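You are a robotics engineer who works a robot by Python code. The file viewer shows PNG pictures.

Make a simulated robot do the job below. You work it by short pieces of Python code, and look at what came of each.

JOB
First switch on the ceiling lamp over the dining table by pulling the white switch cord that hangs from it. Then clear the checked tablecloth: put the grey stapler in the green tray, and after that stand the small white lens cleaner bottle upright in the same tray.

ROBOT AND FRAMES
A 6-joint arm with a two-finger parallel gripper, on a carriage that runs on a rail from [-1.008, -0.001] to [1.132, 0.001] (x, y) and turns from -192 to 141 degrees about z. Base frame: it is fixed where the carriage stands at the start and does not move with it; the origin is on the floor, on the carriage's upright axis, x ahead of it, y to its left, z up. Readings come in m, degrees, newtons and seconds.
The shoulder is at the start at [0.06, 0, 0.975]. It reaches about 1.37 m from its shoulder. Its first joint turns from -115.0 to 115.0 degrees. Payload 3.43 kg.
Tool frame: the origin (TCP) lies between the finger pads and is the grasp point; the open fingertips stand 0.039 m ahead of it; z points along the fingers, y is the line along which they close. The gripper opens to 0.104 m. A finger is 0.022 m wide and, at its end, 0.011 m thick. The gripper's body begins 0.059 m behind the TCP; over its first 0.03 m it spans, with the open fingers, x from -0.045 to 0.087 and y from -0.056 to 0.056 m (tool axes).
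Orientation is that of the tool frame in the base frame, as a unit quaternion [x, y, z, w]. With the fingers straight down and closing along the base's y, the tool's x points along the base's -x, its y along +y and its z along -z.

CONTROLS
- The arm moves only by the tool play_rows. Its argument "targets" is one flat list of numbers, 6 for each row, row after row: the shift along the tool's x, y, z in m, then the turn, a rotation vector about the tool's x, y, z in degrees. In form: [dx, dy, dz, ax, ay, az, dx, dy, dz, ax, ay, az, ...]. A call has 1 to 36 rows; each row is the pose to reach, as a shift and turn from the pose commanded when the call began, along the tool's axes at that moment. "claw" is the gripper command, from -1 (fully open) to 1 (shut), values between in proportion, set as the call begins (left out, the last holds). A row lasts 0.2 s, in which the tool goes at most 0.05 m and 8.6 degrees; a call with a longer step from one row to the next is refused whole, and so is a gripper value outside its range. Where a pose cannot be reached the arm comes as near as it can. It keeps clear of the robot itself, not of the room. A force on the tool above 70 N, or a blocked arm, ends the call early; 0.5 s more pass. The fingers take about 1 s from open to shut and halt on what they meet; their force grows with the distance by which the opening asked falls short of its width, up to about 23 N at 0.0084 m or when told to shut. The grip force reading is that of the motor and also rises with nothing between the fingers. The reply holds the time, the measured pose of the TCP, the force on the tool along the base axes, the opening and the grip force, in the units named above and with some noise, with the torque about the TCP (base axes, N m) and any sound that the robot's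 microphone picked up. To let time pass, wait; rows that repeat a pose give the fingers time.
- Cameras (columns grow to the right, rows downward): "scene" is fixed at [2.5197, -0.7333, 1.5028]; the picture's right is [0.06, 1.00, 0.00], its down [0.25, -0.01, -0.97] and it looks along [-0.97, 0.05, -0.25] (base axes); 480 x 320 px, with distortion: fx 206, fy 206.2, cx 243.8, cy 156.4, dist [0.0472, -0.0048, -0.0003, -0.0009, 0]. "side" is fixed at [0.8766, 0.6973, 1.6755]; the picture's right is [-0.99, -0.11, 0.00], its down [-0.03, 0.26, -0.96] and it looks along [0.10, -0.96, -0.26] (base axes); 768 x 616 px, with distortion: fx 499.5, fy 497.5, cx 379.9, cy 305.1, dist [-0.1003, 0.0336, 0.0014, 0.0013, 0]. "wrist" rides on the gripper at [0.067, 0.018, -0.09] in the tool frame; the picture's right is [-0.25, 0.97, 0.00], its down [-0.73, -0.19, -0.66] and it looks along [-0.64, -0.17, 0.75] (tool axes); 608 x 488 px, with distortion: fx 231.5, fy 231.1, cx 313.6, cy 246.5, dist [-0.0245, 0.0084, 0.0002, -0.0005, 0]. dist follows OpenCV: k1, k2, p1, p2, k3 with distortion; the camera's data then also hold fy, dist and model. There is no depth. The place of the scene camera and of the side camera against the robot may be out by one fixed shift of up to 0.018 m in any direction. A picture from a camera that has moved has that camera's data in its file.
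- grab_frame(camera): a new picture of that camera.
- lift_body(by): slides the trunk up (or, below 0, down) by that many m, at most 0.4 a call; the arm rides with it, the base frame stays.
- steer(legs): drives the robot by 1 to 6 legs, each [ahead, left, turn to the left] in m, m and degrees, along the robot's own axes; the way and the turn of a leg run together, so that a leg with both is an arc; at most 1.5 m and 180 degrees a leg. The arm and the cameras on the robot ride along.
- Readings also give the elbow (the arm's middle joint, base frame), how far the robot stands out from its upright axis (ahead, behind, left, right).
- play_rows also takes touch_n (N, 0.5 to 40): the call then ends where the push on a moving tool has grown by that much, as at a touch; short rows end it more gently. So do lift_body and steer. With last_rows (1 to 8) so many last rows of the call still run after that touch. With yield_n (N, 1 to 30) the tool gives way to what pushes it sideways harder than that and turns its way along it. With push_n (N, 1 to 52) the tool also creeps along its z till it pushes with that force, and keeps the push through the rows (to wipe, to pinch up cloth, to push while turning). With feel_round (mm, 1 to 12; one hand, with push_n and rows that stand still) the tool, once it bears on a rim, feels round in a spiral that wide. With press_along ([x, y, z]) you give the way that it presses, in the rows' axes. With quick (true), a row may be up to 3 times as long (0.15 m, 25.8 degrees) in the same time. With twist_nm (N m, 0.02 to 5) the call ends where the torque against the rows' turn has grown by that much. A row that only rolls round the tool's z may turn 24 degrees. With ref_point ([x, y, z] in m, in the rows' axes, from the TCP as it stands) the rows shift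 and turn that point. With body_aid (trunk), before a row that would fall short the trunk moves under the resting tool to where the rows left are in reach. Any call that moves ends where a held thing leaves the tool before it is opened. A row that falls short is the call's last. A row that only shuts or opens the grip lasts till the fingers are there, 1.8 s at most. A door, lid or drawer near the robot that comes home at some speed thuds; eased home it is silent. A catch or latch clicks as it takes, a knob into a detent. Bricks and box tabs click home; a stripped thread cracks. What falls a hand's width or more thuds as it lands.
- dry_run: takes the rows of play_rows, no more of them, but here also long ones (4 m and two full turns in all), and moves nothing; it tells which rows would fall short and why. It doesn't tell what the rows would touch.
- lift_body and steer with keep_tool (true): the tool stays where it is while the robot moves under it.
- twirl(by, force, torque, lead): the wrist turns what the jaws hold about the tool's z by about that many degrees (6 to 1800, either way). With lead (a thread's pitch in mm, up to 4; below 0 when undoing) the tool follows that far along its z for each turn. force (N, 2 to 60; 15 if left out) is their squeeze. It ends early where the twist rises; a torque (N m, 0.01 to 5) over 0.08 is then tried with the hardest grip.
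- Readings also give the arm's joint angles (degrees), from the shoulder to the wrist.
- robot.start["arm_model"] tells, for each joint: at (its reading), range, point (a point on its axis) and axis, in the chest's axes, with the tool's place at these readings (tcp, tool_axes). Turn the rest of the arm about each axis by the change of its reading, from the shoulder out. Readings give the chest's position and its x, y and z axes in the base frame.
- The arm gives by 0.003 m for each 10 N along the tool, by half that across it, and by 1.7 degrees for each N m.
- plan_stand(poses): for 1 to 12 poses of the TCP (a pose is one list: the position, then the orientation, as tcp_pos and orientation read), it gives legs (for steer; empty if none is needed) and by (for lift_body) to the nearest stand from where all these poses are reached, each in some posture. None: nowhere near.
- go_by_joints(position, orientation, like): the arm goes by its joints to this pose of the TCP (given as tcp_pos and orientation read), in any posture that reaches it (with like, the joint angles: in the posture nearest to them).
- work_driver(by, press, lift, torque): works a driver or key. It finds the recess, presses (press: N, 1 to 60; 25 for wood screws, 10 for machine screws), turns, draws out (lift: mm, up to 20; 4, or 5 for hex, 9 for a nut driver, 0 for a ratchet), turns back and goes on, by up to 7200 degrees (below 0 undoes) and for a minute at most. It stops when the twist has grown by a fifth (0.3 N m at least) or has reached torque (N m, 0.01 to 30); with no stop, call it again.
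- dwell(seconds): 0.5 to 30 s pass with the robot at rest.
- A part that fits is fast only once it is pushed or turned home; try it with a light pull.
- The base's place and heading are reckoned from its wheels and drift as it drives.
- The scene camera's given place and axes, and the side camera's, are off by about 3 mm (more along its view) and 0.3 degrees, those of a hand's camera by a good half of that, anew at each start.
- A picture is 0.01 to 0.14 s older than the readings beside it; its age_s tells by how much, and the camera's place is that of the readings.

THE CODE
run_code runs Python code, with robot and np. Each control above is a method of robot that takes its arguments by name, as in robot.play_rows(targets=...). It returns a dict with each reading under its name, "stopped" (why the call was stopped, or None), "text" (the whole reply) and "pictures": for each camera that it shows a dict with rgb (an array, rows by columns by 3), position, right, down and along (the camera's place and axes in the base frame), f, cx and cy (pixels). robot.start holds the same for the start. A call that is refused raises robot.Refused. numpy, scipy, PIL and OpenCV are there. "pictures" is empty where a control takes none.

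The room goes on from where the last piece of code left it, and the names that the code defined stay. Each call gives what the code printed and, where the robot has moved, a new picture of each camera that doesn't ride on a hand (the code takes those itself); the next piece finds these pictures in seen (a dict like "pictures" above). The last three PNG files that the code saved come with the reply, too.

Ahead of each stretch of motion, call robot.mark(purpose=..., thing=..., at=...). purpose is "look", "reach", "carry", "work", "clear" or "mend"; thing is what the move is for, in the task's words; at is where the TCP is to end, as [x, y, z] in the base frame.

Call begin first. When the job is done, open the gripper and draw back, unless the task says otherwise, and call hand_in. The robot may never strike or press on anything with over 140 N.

Request:
begin()

```text
The code runs in /workdir/runs/start0.
time_s: 0.0
tcp_pos: [0.5998, 0.0158, 1.6762]
orientation: [0.0, 1.0, -0.001, 0.001]
contact_force: [0.6, 0.2, 0.3]
torque: [0.02, 0.02, -0.02]
gripper_width: 0.1039
grip_force: 0.0
joint angles: [-1.7, 8.2, 0.0, 56.5, 0.0, 115.2, 1.7]
elbow: [0.2026, 0.0043, 1.6483]
trunk travel left (down, up): [-0.59, 0.4]
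robot x, y, heading: [-0.0003, 0.0015, -0.2]
stands out: [1.362, 1.238, 0.418, 0.247]
chest position: [0.0006, 0.0008, 0.9758]
chest axes: [[1.0, 0.0, 0.0], [0.0, 1.0, 0.0], [0.0, 0.0, 1.0]]
at 0 s; pictures: scene, side
```

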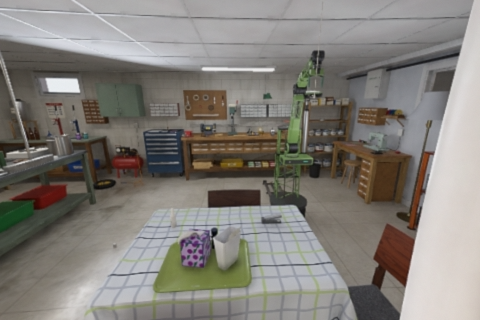

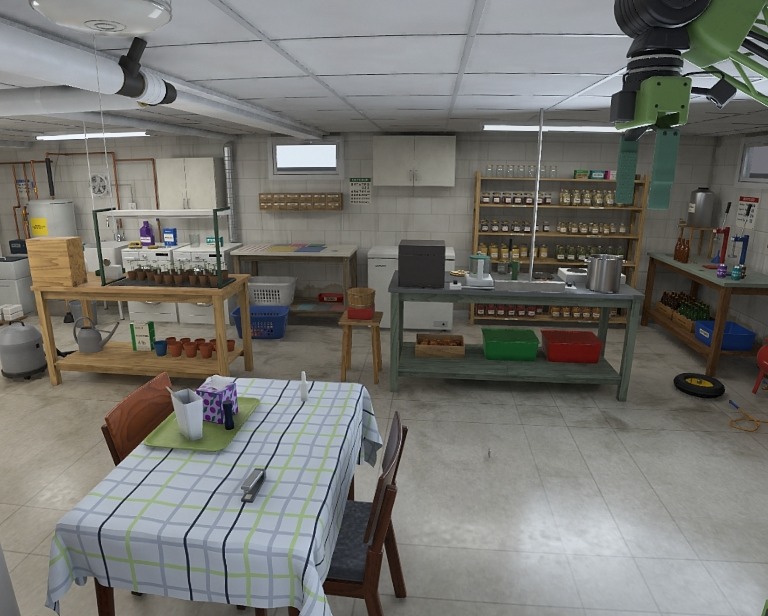

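```python
import numpy as np, cv2
from PIL import Image
print(robot.start.keys())
print(robot.start['arm_model'])
for k,v in robot.start['pictures'].items():
    print(k,{a:b for a,b in v.items() if a!='rgb'})
w=robot.grab_frame(camera='wrist')
print(w['text'])
pw=w['pictures']['wrist']
print({a:b for a,b in pw.items() if a!='rgb'})
Image.fromarray(pw['rgb']).resize((1216,976),Image.LANCZOS).save('w.png')
s=robot.start['pictures']
Image.fromarray(s['scene']['rgb']).resize((1440,960),Image.LANCZOS).save('scene.png')
Image.fromarray(s['side']['rgb']).resize((1536,1232),Image.LANCZOS).save('side.png')
```

```text
dict_keys(['stopped', 'text', 'time_s', 'tcp_pos', 'orientation', 'contact_force', 'torque', 'gripper_width', 'grip_force', 'joint angles', 'elbow', 'trunk travel left (down, up)', 'robot x, y, heading', 'stands out', 'chest position', 'chest axes', 'pictures', 'arm_model'])
{'at': [-1.68, 8.17, 0.0, 56.54, 0.0, 115.16, 1.68], 'range': [[-112.0, 112.0], [-18.0, 155.0], [0.0, 0.0], [2.0, 147.0], [-164.0, 164.0], [-115.0, 115.0], [-172.0, 172.0]], 'point': [[0.06, 0.0, -0.1], [0.06, 0.0, 0.0], [0.0894, 0.0009, 0.2049], [0.2039, 0.0042, 0.6764], [0.3172, 0.0075, 0.7812], [0.5999, 0.0158, 0.9149], [0.6, 0.0158, 0.8449]], 'axis': [[0.0, 0.0, -1.0], [-0.0292, 0.9996, 0.0], [0.0, 0.0, 0.0], [-0.0292, 0.9996, 0.0], [0.9038, 0.0264, 0.4272], [-0.0292, 0.9996, -0.0001], [0.0022, 0.0, -1.0]], 'slides': [False, False, False, False, False, False, False], 'tcp': [0.6003, 0.0158, 0.7004], 'tool_axes': [[-1.0, 0.0001, -0.0022], [0.0001, 1.0, 0.0], [0.0022, 0.0, -1.0]]}
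scene {'position': array([ 2.5197, -0.7333,  1.5028]), 'right': array([0.0553, 0.9985, 0.    ]), 'down': array([ 0.2465, -0.0137, -0.969 ]), 'along': array([-0.9676,  0.0536, -0.2469]), 'f': 206.0, 'cx': 243.8, 'cy': 156.4, 'fy': 206.2, 'dist': array([ 0.0472, -0.0048, -0.0003, -0.0009,  0.    ]), 'model': 'radial', 'age_s': 0.121}
wrist {'position': array([0.534 , 0.0343, 1.7659]), 'right': array([0.2523, 0.9677, 0.0012]), 'down': array([ 0.7281, -0.1906,  0.6584]), 'along': array([ 0.6373, -0.1653, -0.7526]), 'f': 231.5, 'cx': 313.6, 'cy': 246.5, 'fy': 231.1, 'dist': array([-0.0245,  0.0084,  0.0002, -0.0005,  0.    ]), 'model': 'radial', 'age_s': 0.094}
side {'position': array([0.8766, 0.6973, 1.6755]), 'right': array([-0.9943, -0.1066,  0.    ]), 'down': array([-0.0281,  0.2619, -0.9647]), 'along': array([ 0.1029, -0.9592, -0.2634]), 'f': 499.5, 'cx': 379.9, 'cy': 305.1, 'fy': 497.5, 'dist': array([-0.1003,  0.0336,  0.0014,  0.0013,  0.    ]), 'model': 'radial', 'age_s': 0.099}
taken
{'position': array([0.534 , 0.0343, 1.7659]), 'right': array([0.2523, 0.9677, 0.0012]), 'down': array([ 0.7281, -0.1906,  0.6584]), 'along': array([ 0.6373, -0.1653, -0.7526]), 'f': 231.5, 'cx': 313.6, 'cy': 246.5, 'fy': 231.1, 'dist': array([-0.0245,  0.0084,  0.0002, -0.0005,  0.    ]), 'model': 'radial', 'age_s': 0.094}
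at 0 s; pictures: w.png, scene.png, side.png
```

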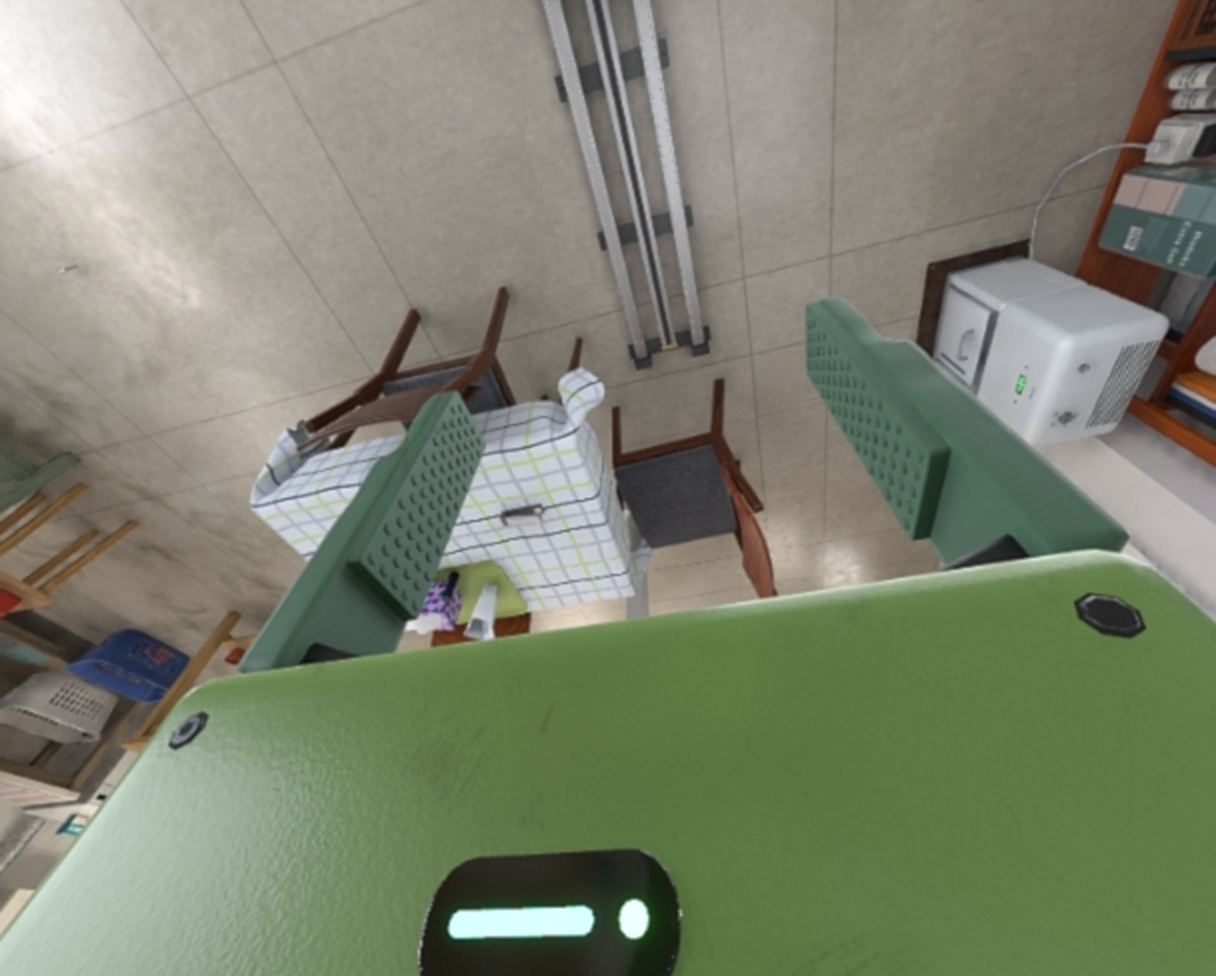

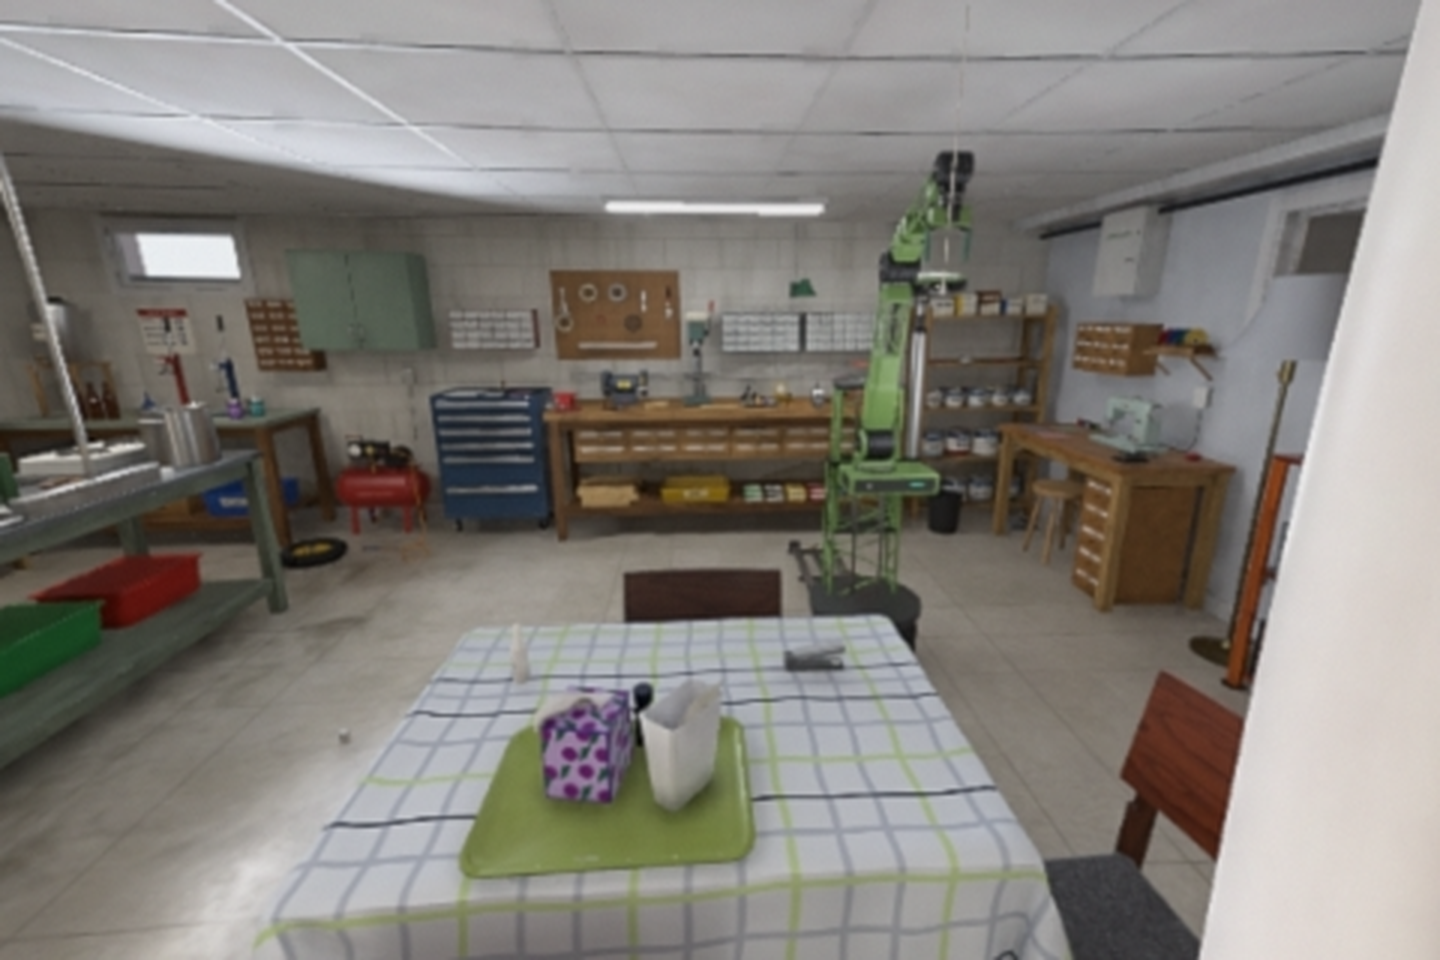

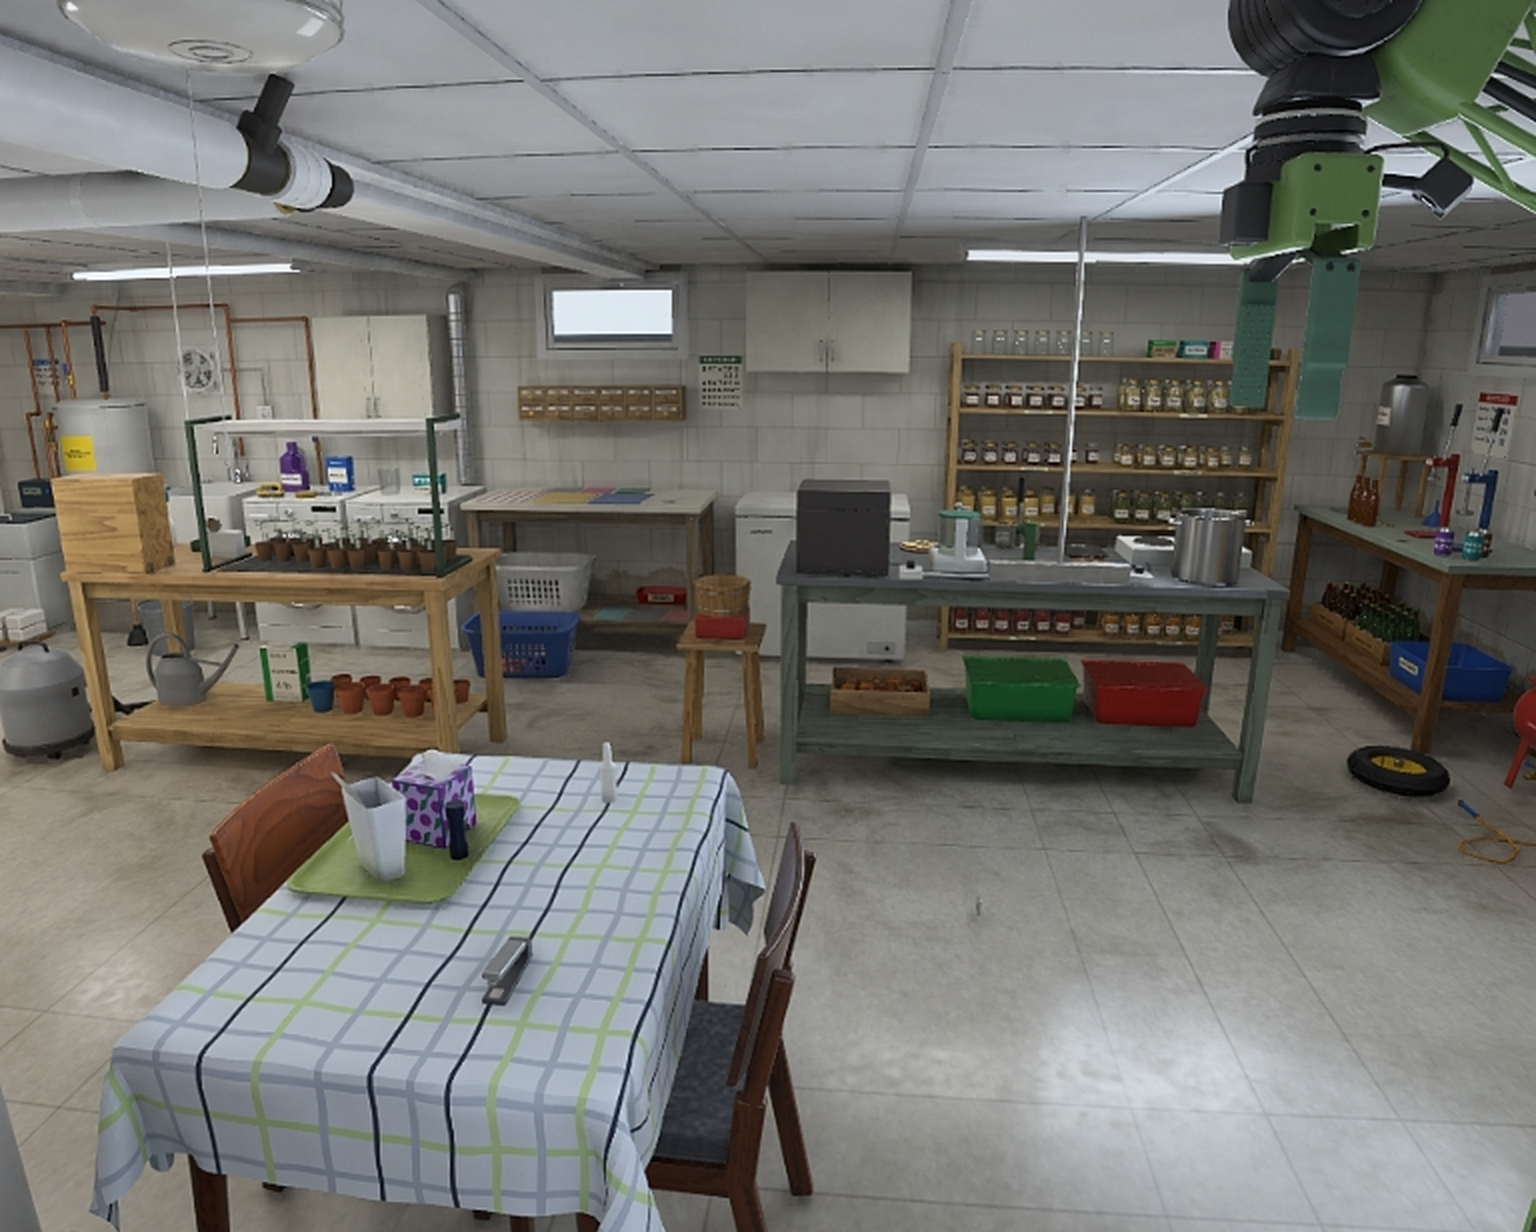

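```python
def crop(p,box,k,name,grid=None):
    im=p['rgb'] if isinstance(p,dict) else p
    x0,y0,x1,y1=box
    a=np.array(Image.fromarray(im[y0:y1,x0:x1]).resize(((x1-x0)*k,(y1-y0)*k),Image.BICUBIC))
    if grid:
        for x in range((x0//grid+1)*grid,x1,grid):
            X=int((x-x0+.5)*k); cv2.line(a,(X,0),(X,8),(255,0,0),1); cv2.putText(a,str(x),(X-12,20),0,0.4,(255,0,0),1)
        for y in range((y0//grid+1)*grid,y1,grid):
            Y=int((y-y0+.5)*k); cv2.line(a,(0,Y),(8,Y),(255,0,0),1); cv2.putText(a,str(y),(10,Y+4),0,0.4,(255,0,0),1)
    Image.fromarray(a).save(name)
def avg(cam,n=8):
    ps=[robot.grab_frame(camera=cam)['pictures'][cam] for i in range(n)]
    p=dict(ps[-1]); p['rgb']=np.mean([q['rgb'].astype(float) for q in ps],0).round().astype(np.uint8); return p
S0=avg('side'); C0=avg('scene'); W0=avg('wrist')
crop(S0,(20,0,200,260),5,'a.png',20)
crop(C0,(270,0,360,130),9,'b.png',10)
crop(S0,(120,350,340,520),6,'c.png',20)
```

```text
at 0 s; pictures: a.png, b.png, c.png
```

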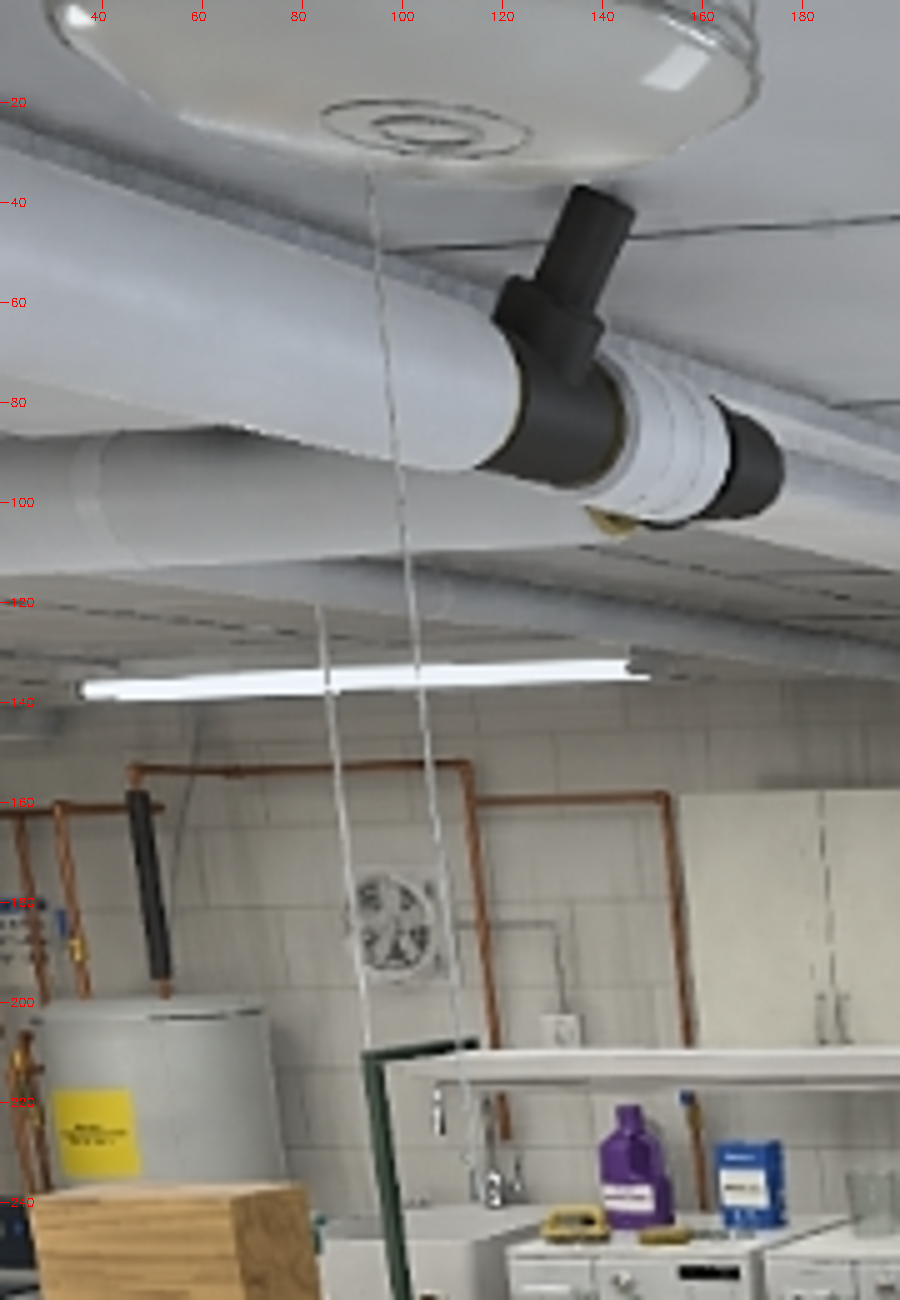

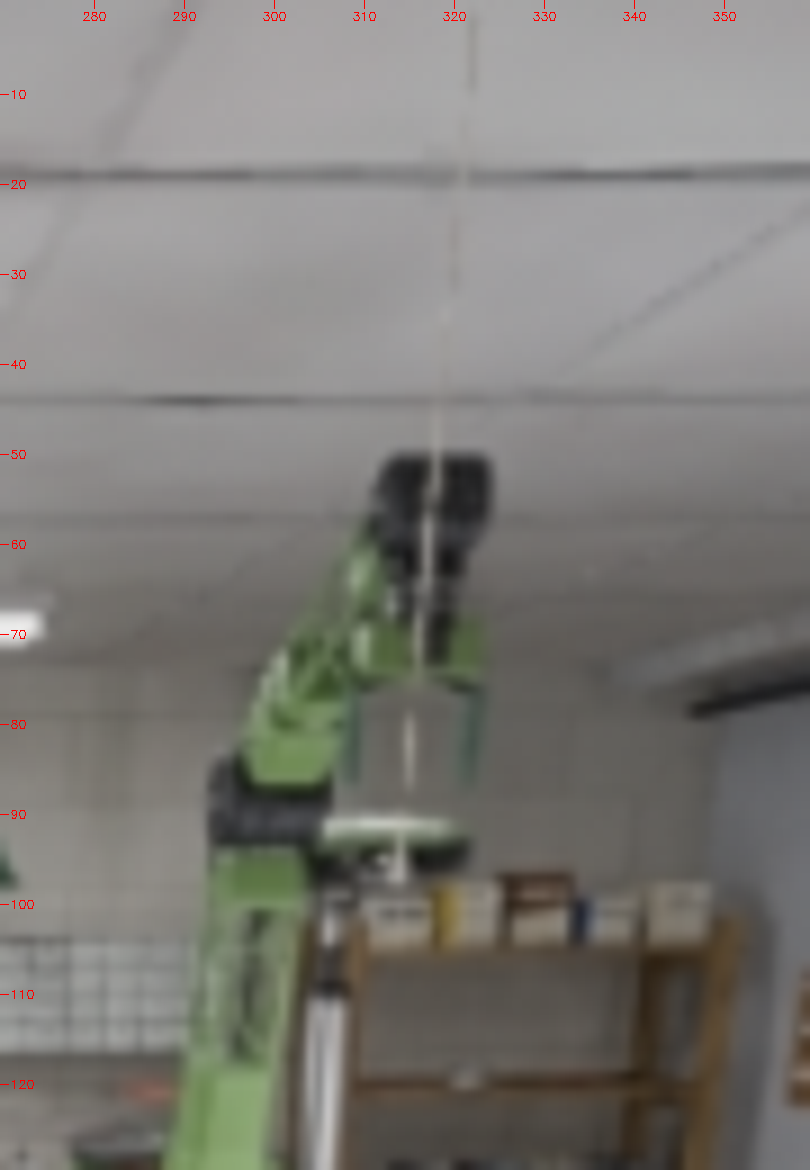

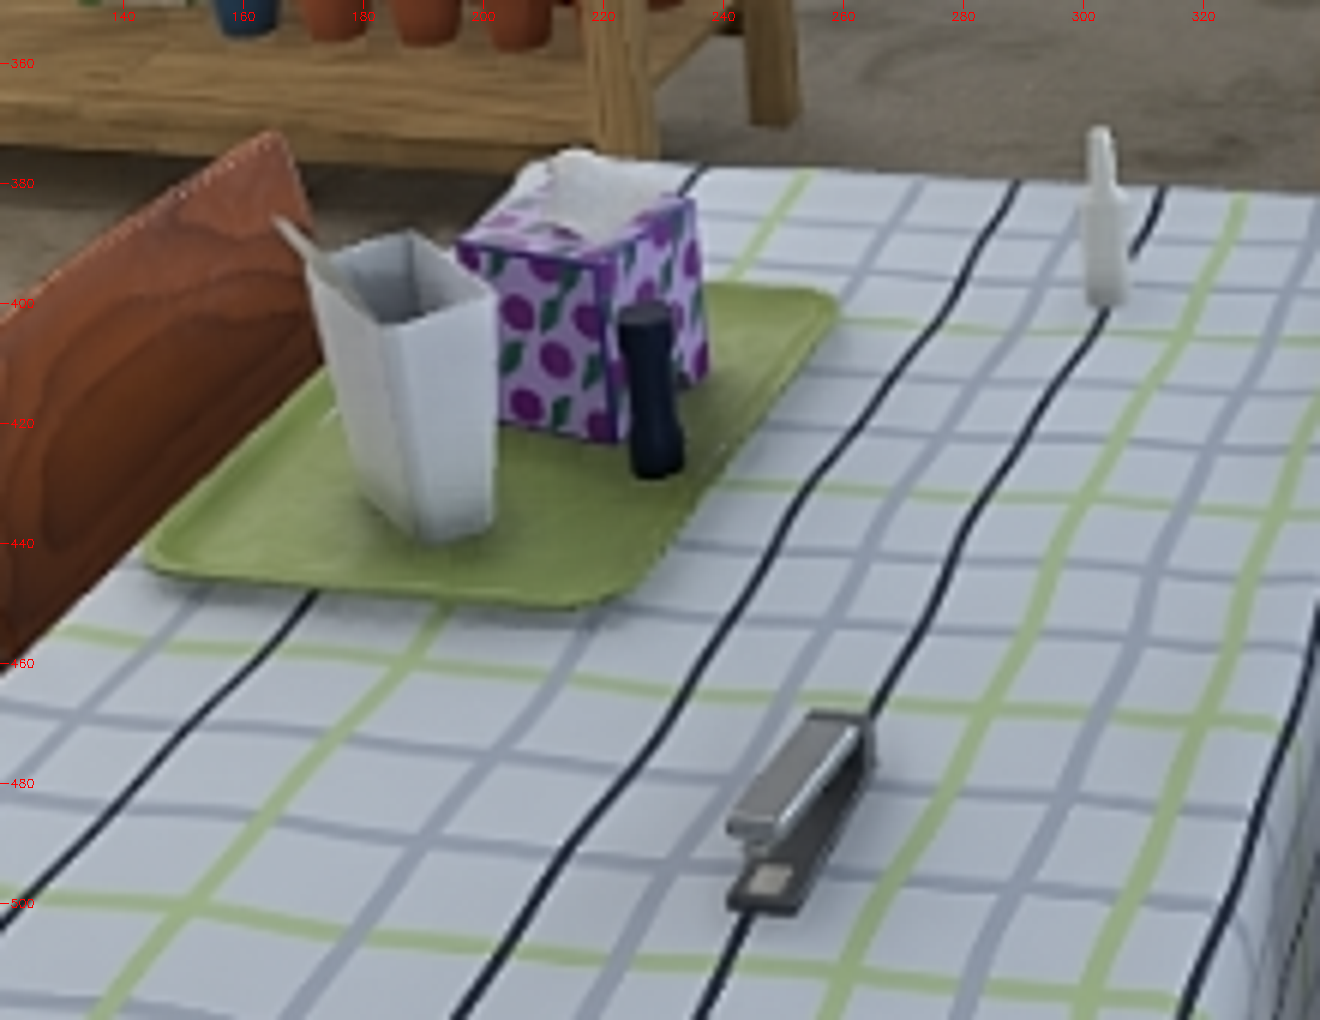

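```python
def ray(p,uv):
    K=np.array([[p['f'],0,p['cx']],[0,p.get('fy',p['f']),p['cy']],[0,0,1]])
    n=cv2.undistortPointsIter(np.array([[uv]],float),K,np.array(p['dist'],float),None,None,(3,100,1e-9))[0,0]
    d=n[0]*np.array(p['right'])+n[1]*np.array(p['down'])+np.array(p['along'])
    return np.array(p['position'],float),d/np.linalg.norm(d)
def proj(p,X):
    X=np.atleast_2d(np.array(X,float))
    K=np.array([[p['f'],0,p['cx']],[0,p.get('fy',p['f']),p['cy']],[0,0,1]])
    R=np.array([p['right'],p['down'],p['along']])
    c=(X-np.array(p['position']))@R.T
    return cv2.projectPoints(c,np.zeros(3),np.zeros(3),K,np.array(p['dist'],float))[0][:,0]
def tri(*obs):
    A=np.zeros((3,3));b=np.zeros(3);rs=[ray(p,uv) for p,uv in obs]
    for o,d in rs:
        M=np.eye(3)-np.outer(d,d);A+=M;b+=M@o
    X=np.linalg.solve(A,b)
    return X.round(4),[round(float(np.linalg.norm(np.cross(X-o,d))),4) for o,d in rs]
def onz(p,uv,z):
    o,d=ray(p,uv); return (o+d*(z-o[2])/d[2]).round(4)
print('cord end',tri((S0,(114,238)),(C0,(313.6,97.5))))
print('bottle top',tri((S0,(302.8,370.5)),(C0,(172,208))))
print('bottle base',tri((S0,(303.7,399.5)),(C0,(173.3,226.5))))
print('gripper',proj(S0,[0.5998,0.0158+.0575,1.6762-.039]),proj(S0,[0.5998,0.0158-.0575,1.6762-.039]),proj(C0,[[0.5998,0.0158+.0575,1.6762-.039],[0.5998,0.0158-.0575,1.6762-.039]]))
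crop(S0,(90,200,140,260),18,'a.png',5)
crop(C0,(295,70,335,115),22,'b.png',5)
crop(C0,(140,195,300,300),9,'c.png',10)
```

```text
cord end (array([ 1.636 , -0.3922,  1.5263]), [0.0004, 0.0004])
bottle top (array([ 1.3777, -1.0972,  0.9025]), [0.001, 0.001])
bottle base (array([ 1.3787, -1.0975,  0.7777]), [0.0016, 0.0016])
gripper [[664.68887451 206.93625894]] [[629.26193919 200.98994433]] [[321.7178789   87.79613687]
 [309.02430556  87.86727768]]
at 0 s; pictures: a.png, b.png, c.png
```

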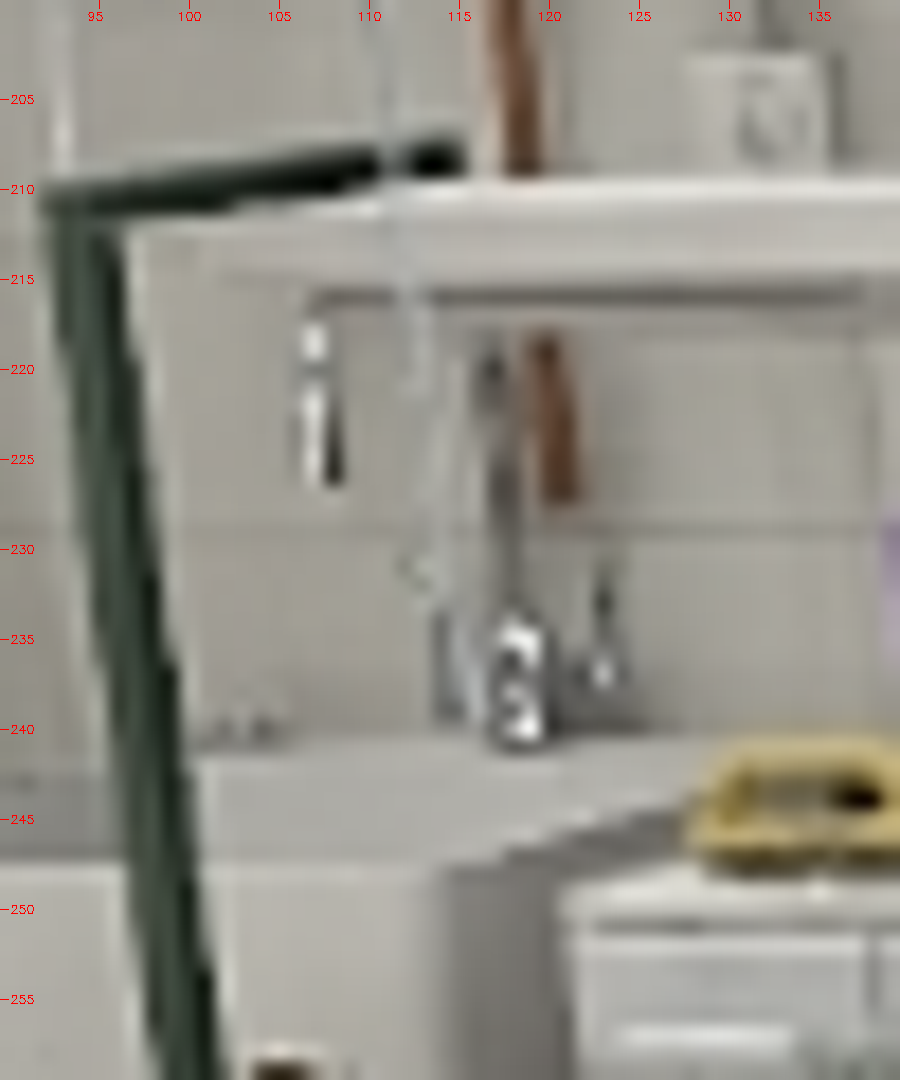

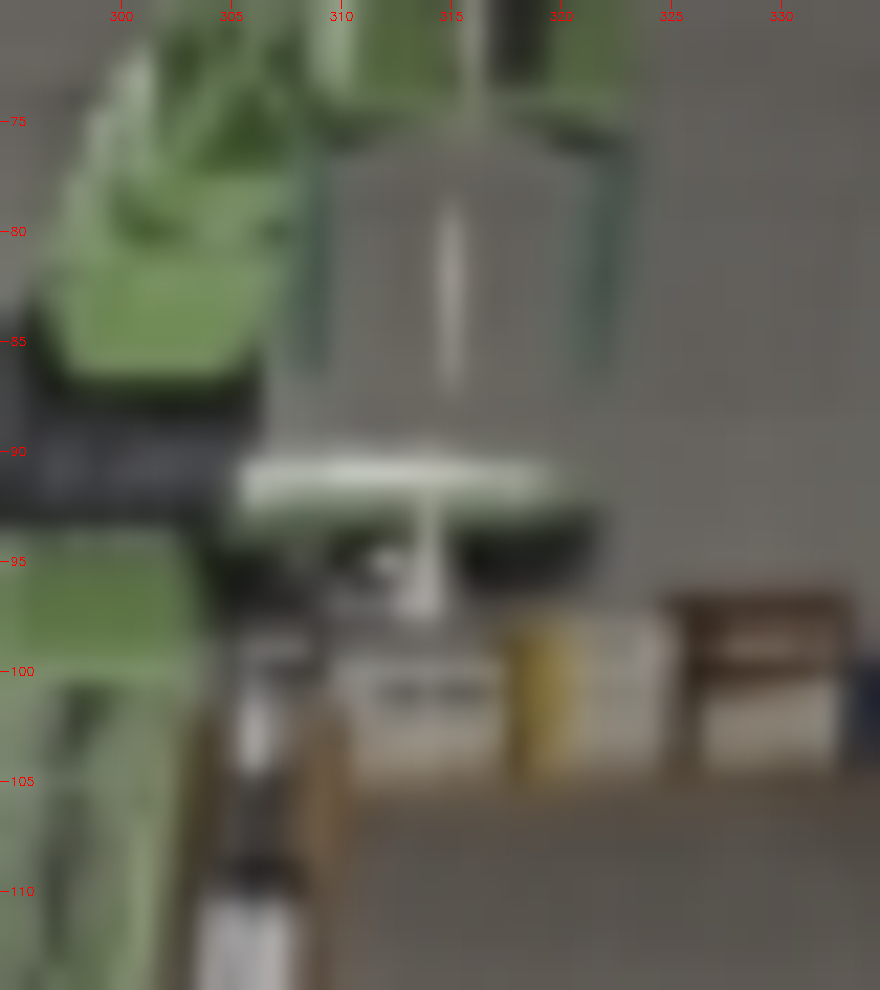

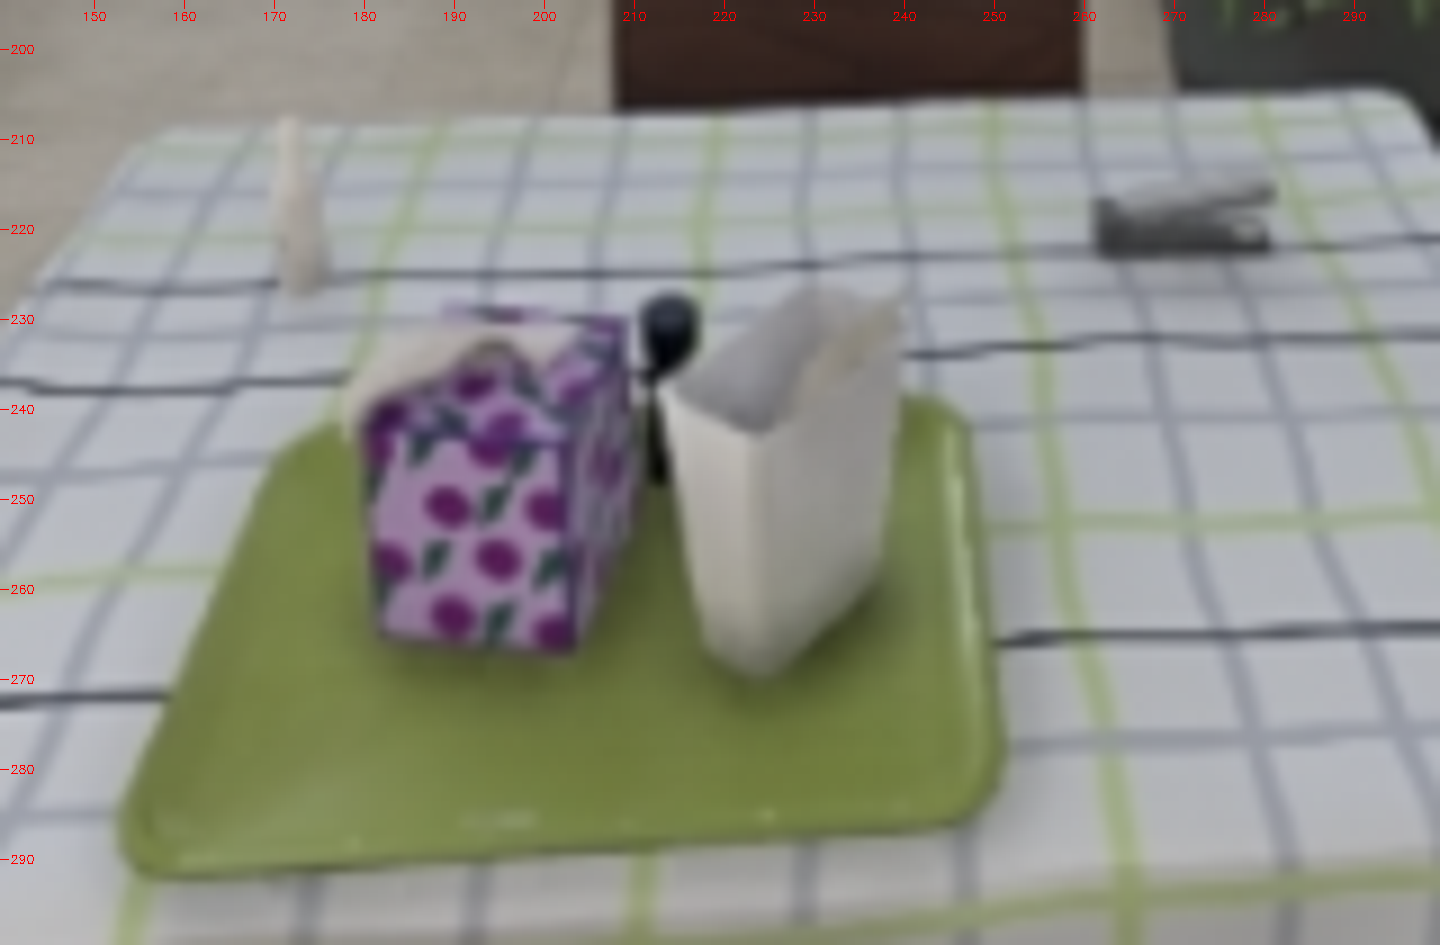

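```python
def ortho(p,z,xr,yr,res,name=None,grid=0.05):
    # picture: columns = +x, rows = -y
    xs=np.arange(xr[0],xr[1],res); ys=np.arange(yr[1],yr[0],-res)
    X,Y=np.meshgrid(xs,ys); P=np.stack([X.ravel(),Y.ravel(),np.full(X.size,z)],1)
    R=np.array([p['right'],p['down'],p['along']]); c=(P-np.array(p['position']))@R.T
    x=c[:,0]/c[:,2]; y=c[:,1]/c[:,2]; k1,k2,p1,p2,k3=p['dist']; r2=x*x+y*y; f=1+k1*r2+k2*r2**2+k3*r2**3
    u=p['f']*(x*f+2*p1*x*y+p2*(r2+2*x*x))+p['cx']; v=p['fy']*(y*f+p1*(r2+2*y*y)+2*p2*x*y)+p['cy']
    bad=(c[:,2]<0.01)|(r2>5); u[bad]=-10
    a=cv2.remap(p['rgb'],u.reshape(X.shape).astype(np.float32),v.reshape(X.shape).astype(np.float32),cv2.INTER_CUBIC)
    if grid:
        for gx in np.arange(np.ceil(xr[0]/grid)*grid,xr[1],grid):
            U=int(round((gx-xr[0])/res)); cv2.putText(a,'%.2f'%gx,(U-14,12),0,0.35,(255,0,0),1)
            for gy in np.arange(np.ceil(yr[0]/grid)*grid,yr[1],grid):
                V=int(round((yr[1]-gy)/res)); cv2.circle(a,(U,V),1,(255,0,0),-1)
        for gy in np.arange(np.ceil(yr[0]/grid)*grid,yr[1],grid):
            V=int(round((yr[1]-gy)/res)); cv2.putText(a,'%.2f'%gy,(0,V+4),0,0.35,(255,0,0),1)
    if name: Image.fromarray(a).save(name)
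    return a
a=ortho(S0,0.775,(0.85,2.15),(-1.5,-0.1),0.0014,'a.png')
b=ortho(C0,0.775,(0.85,2.15),(-1.5,-0.1),0.0014,'b.png')
c=ortho(W0,0.775,(0.85,2.15),(-1.5,-0.1),0.0014,'c.png')
```

```text
at 0 s; pictures: a.png, b.png, c.png
```

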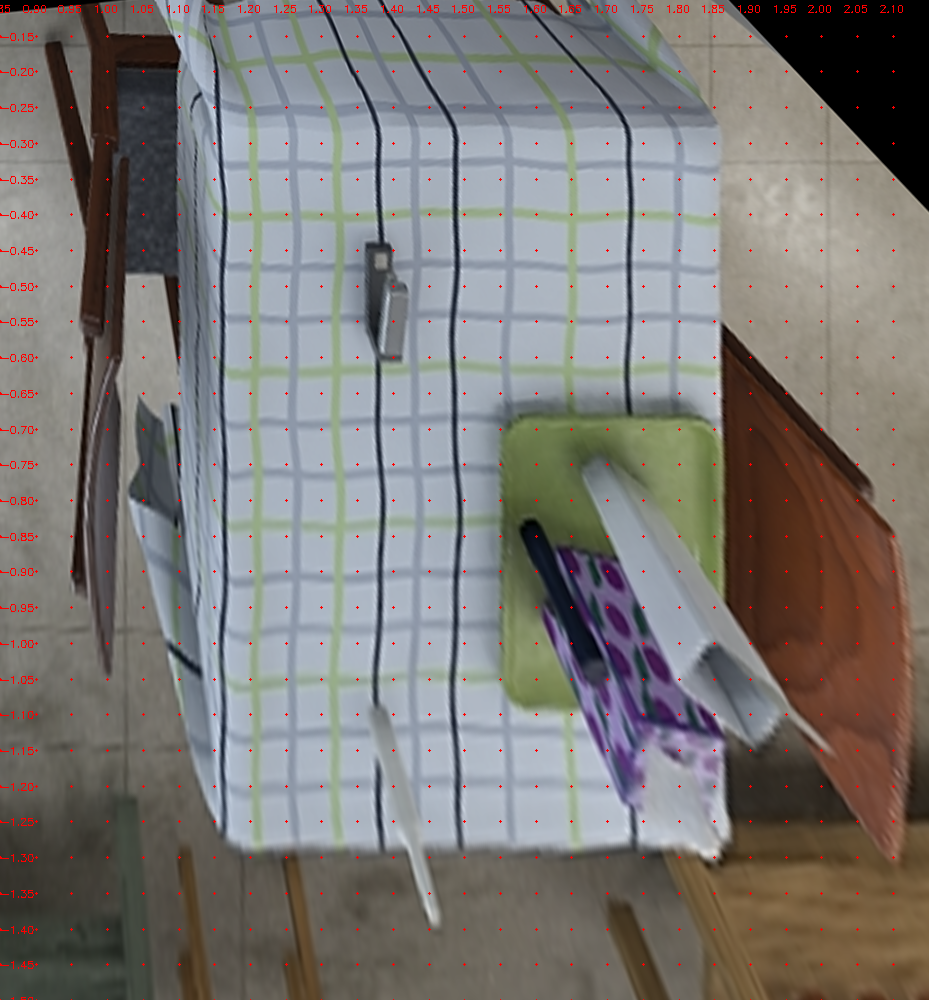

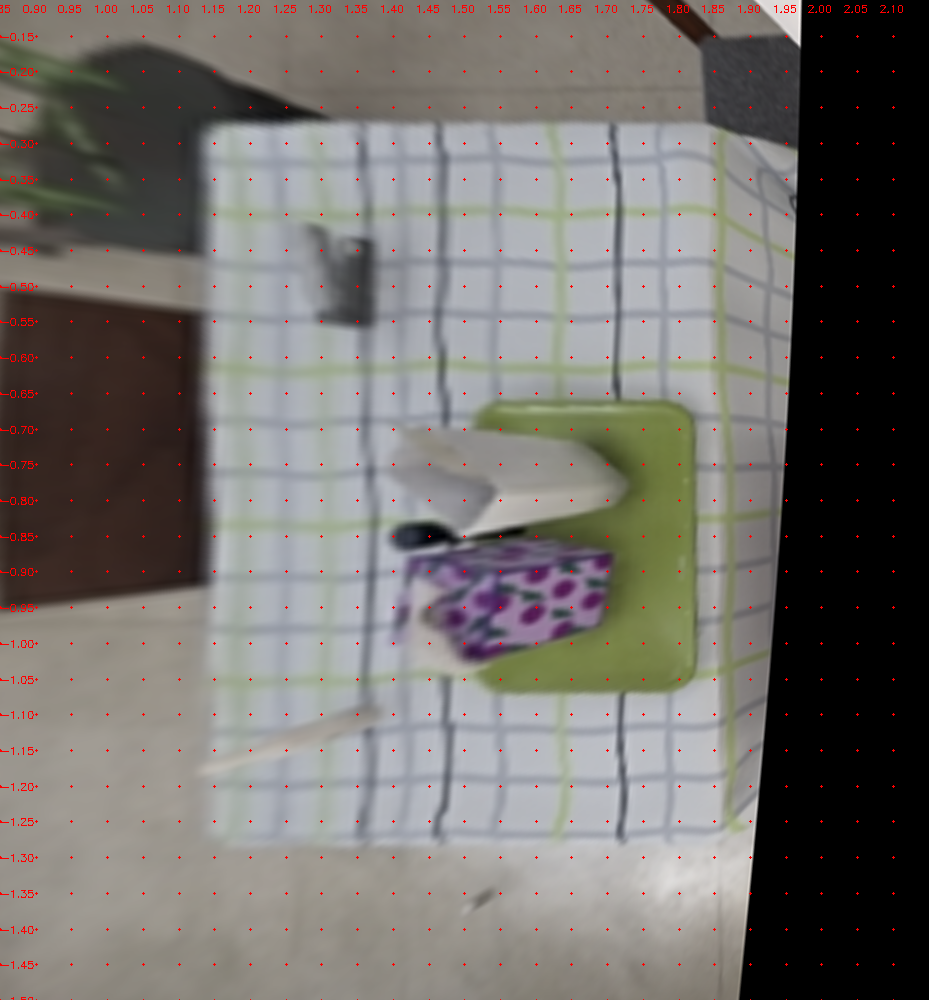

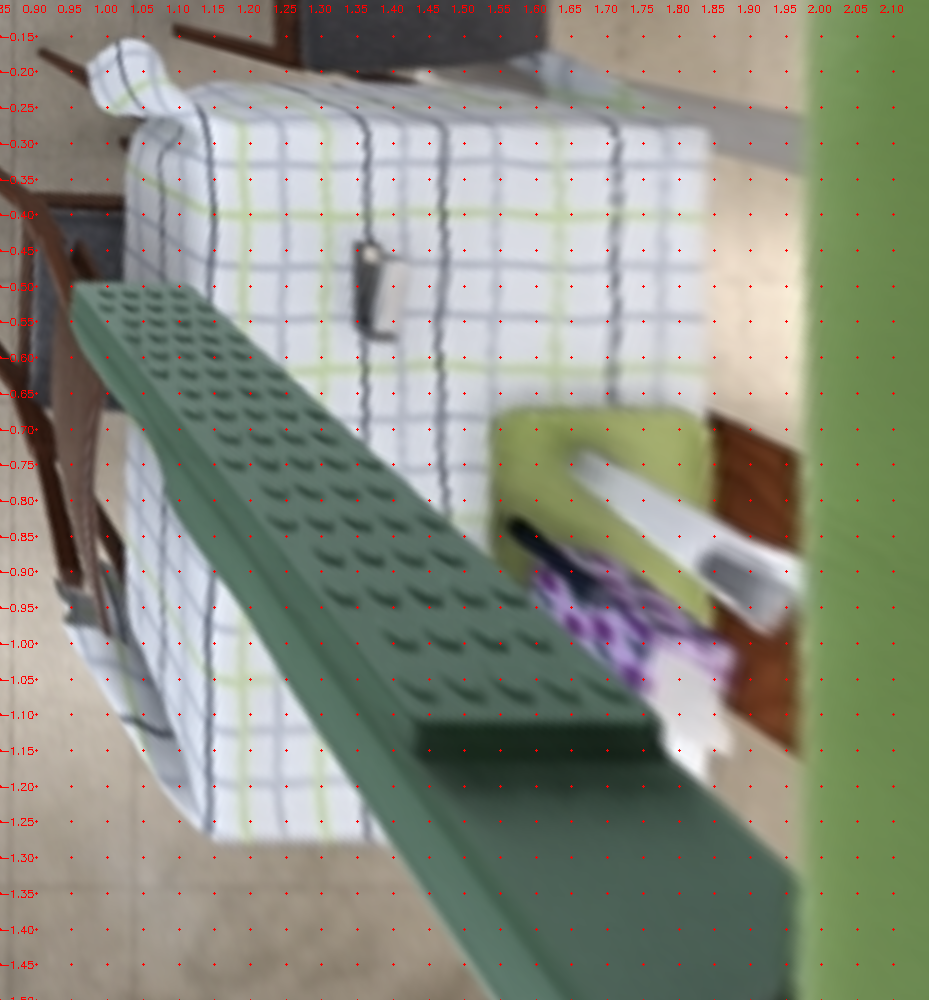

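```python
from scipy.spatial.transform import Rotation as Rot
def Rtool(z,y):
    z=np.array(z,float);z/=np.linalg.norm(z);y=np.array(y,float);y-=z*(y@z);y/=np.linalg.norm(y)
    return np.stack([np.cross(y,z),y,z],1)
def pose(p,R): return [float(v) for v in list(p)+list(Rot.from_matrix(R).as_quat())]
Rc=Rtool([0.85,-0.5,0],[0.5,0.85,0])
Rd=Rtool([0,0,-1],[1,0,0])
P={'cord':pose([1.63,-0.39,1.54],Rc),'stap':pose([1.37,-0.49,0.82],Rd),'bot':pose([1.37,-1.1,0.87],Rd),'t1':pose([1.78,-0.9,0.83],Rd),'t2':pose([1.59,-0.72,0.87],Rd)}
for k in P: print(k,robot.plan_stand(poses=[P[k]])['text'])
print(robot.plan_stand(poses=list(P.values()))['text'])
crop(C0,(250,40,340,230),6,'a.png',10)
crop(W0,(110,110,400,330),5,'b.png',20)
crop(S0,(250,380,450,616),5,'c.png',20)
```

```text
cord legs: [[0.5991, 0.0006, 0.0]]
by: 0.2
stap legs: [[0.5241, 0.0005, 0.0], [0.0, 0.0, -15.0]]
by: 0.0
bot legs: [[1.1241, 0.001, 0.0], [0.0, 0.0, -60.0]]
by: 0.0
t1 legs: [[1.1241, 0.001, 0.0], [0.0, 0.0, 15.0]]
by: 0.1
t2 legs: [[0.9741, 0.0009, 0.0], [0.0, 0.0, 15.0]]
by: 0.0
legs: None
by: None
at 0 s; pictures: scene, side, a.png, b.png, c.png
```

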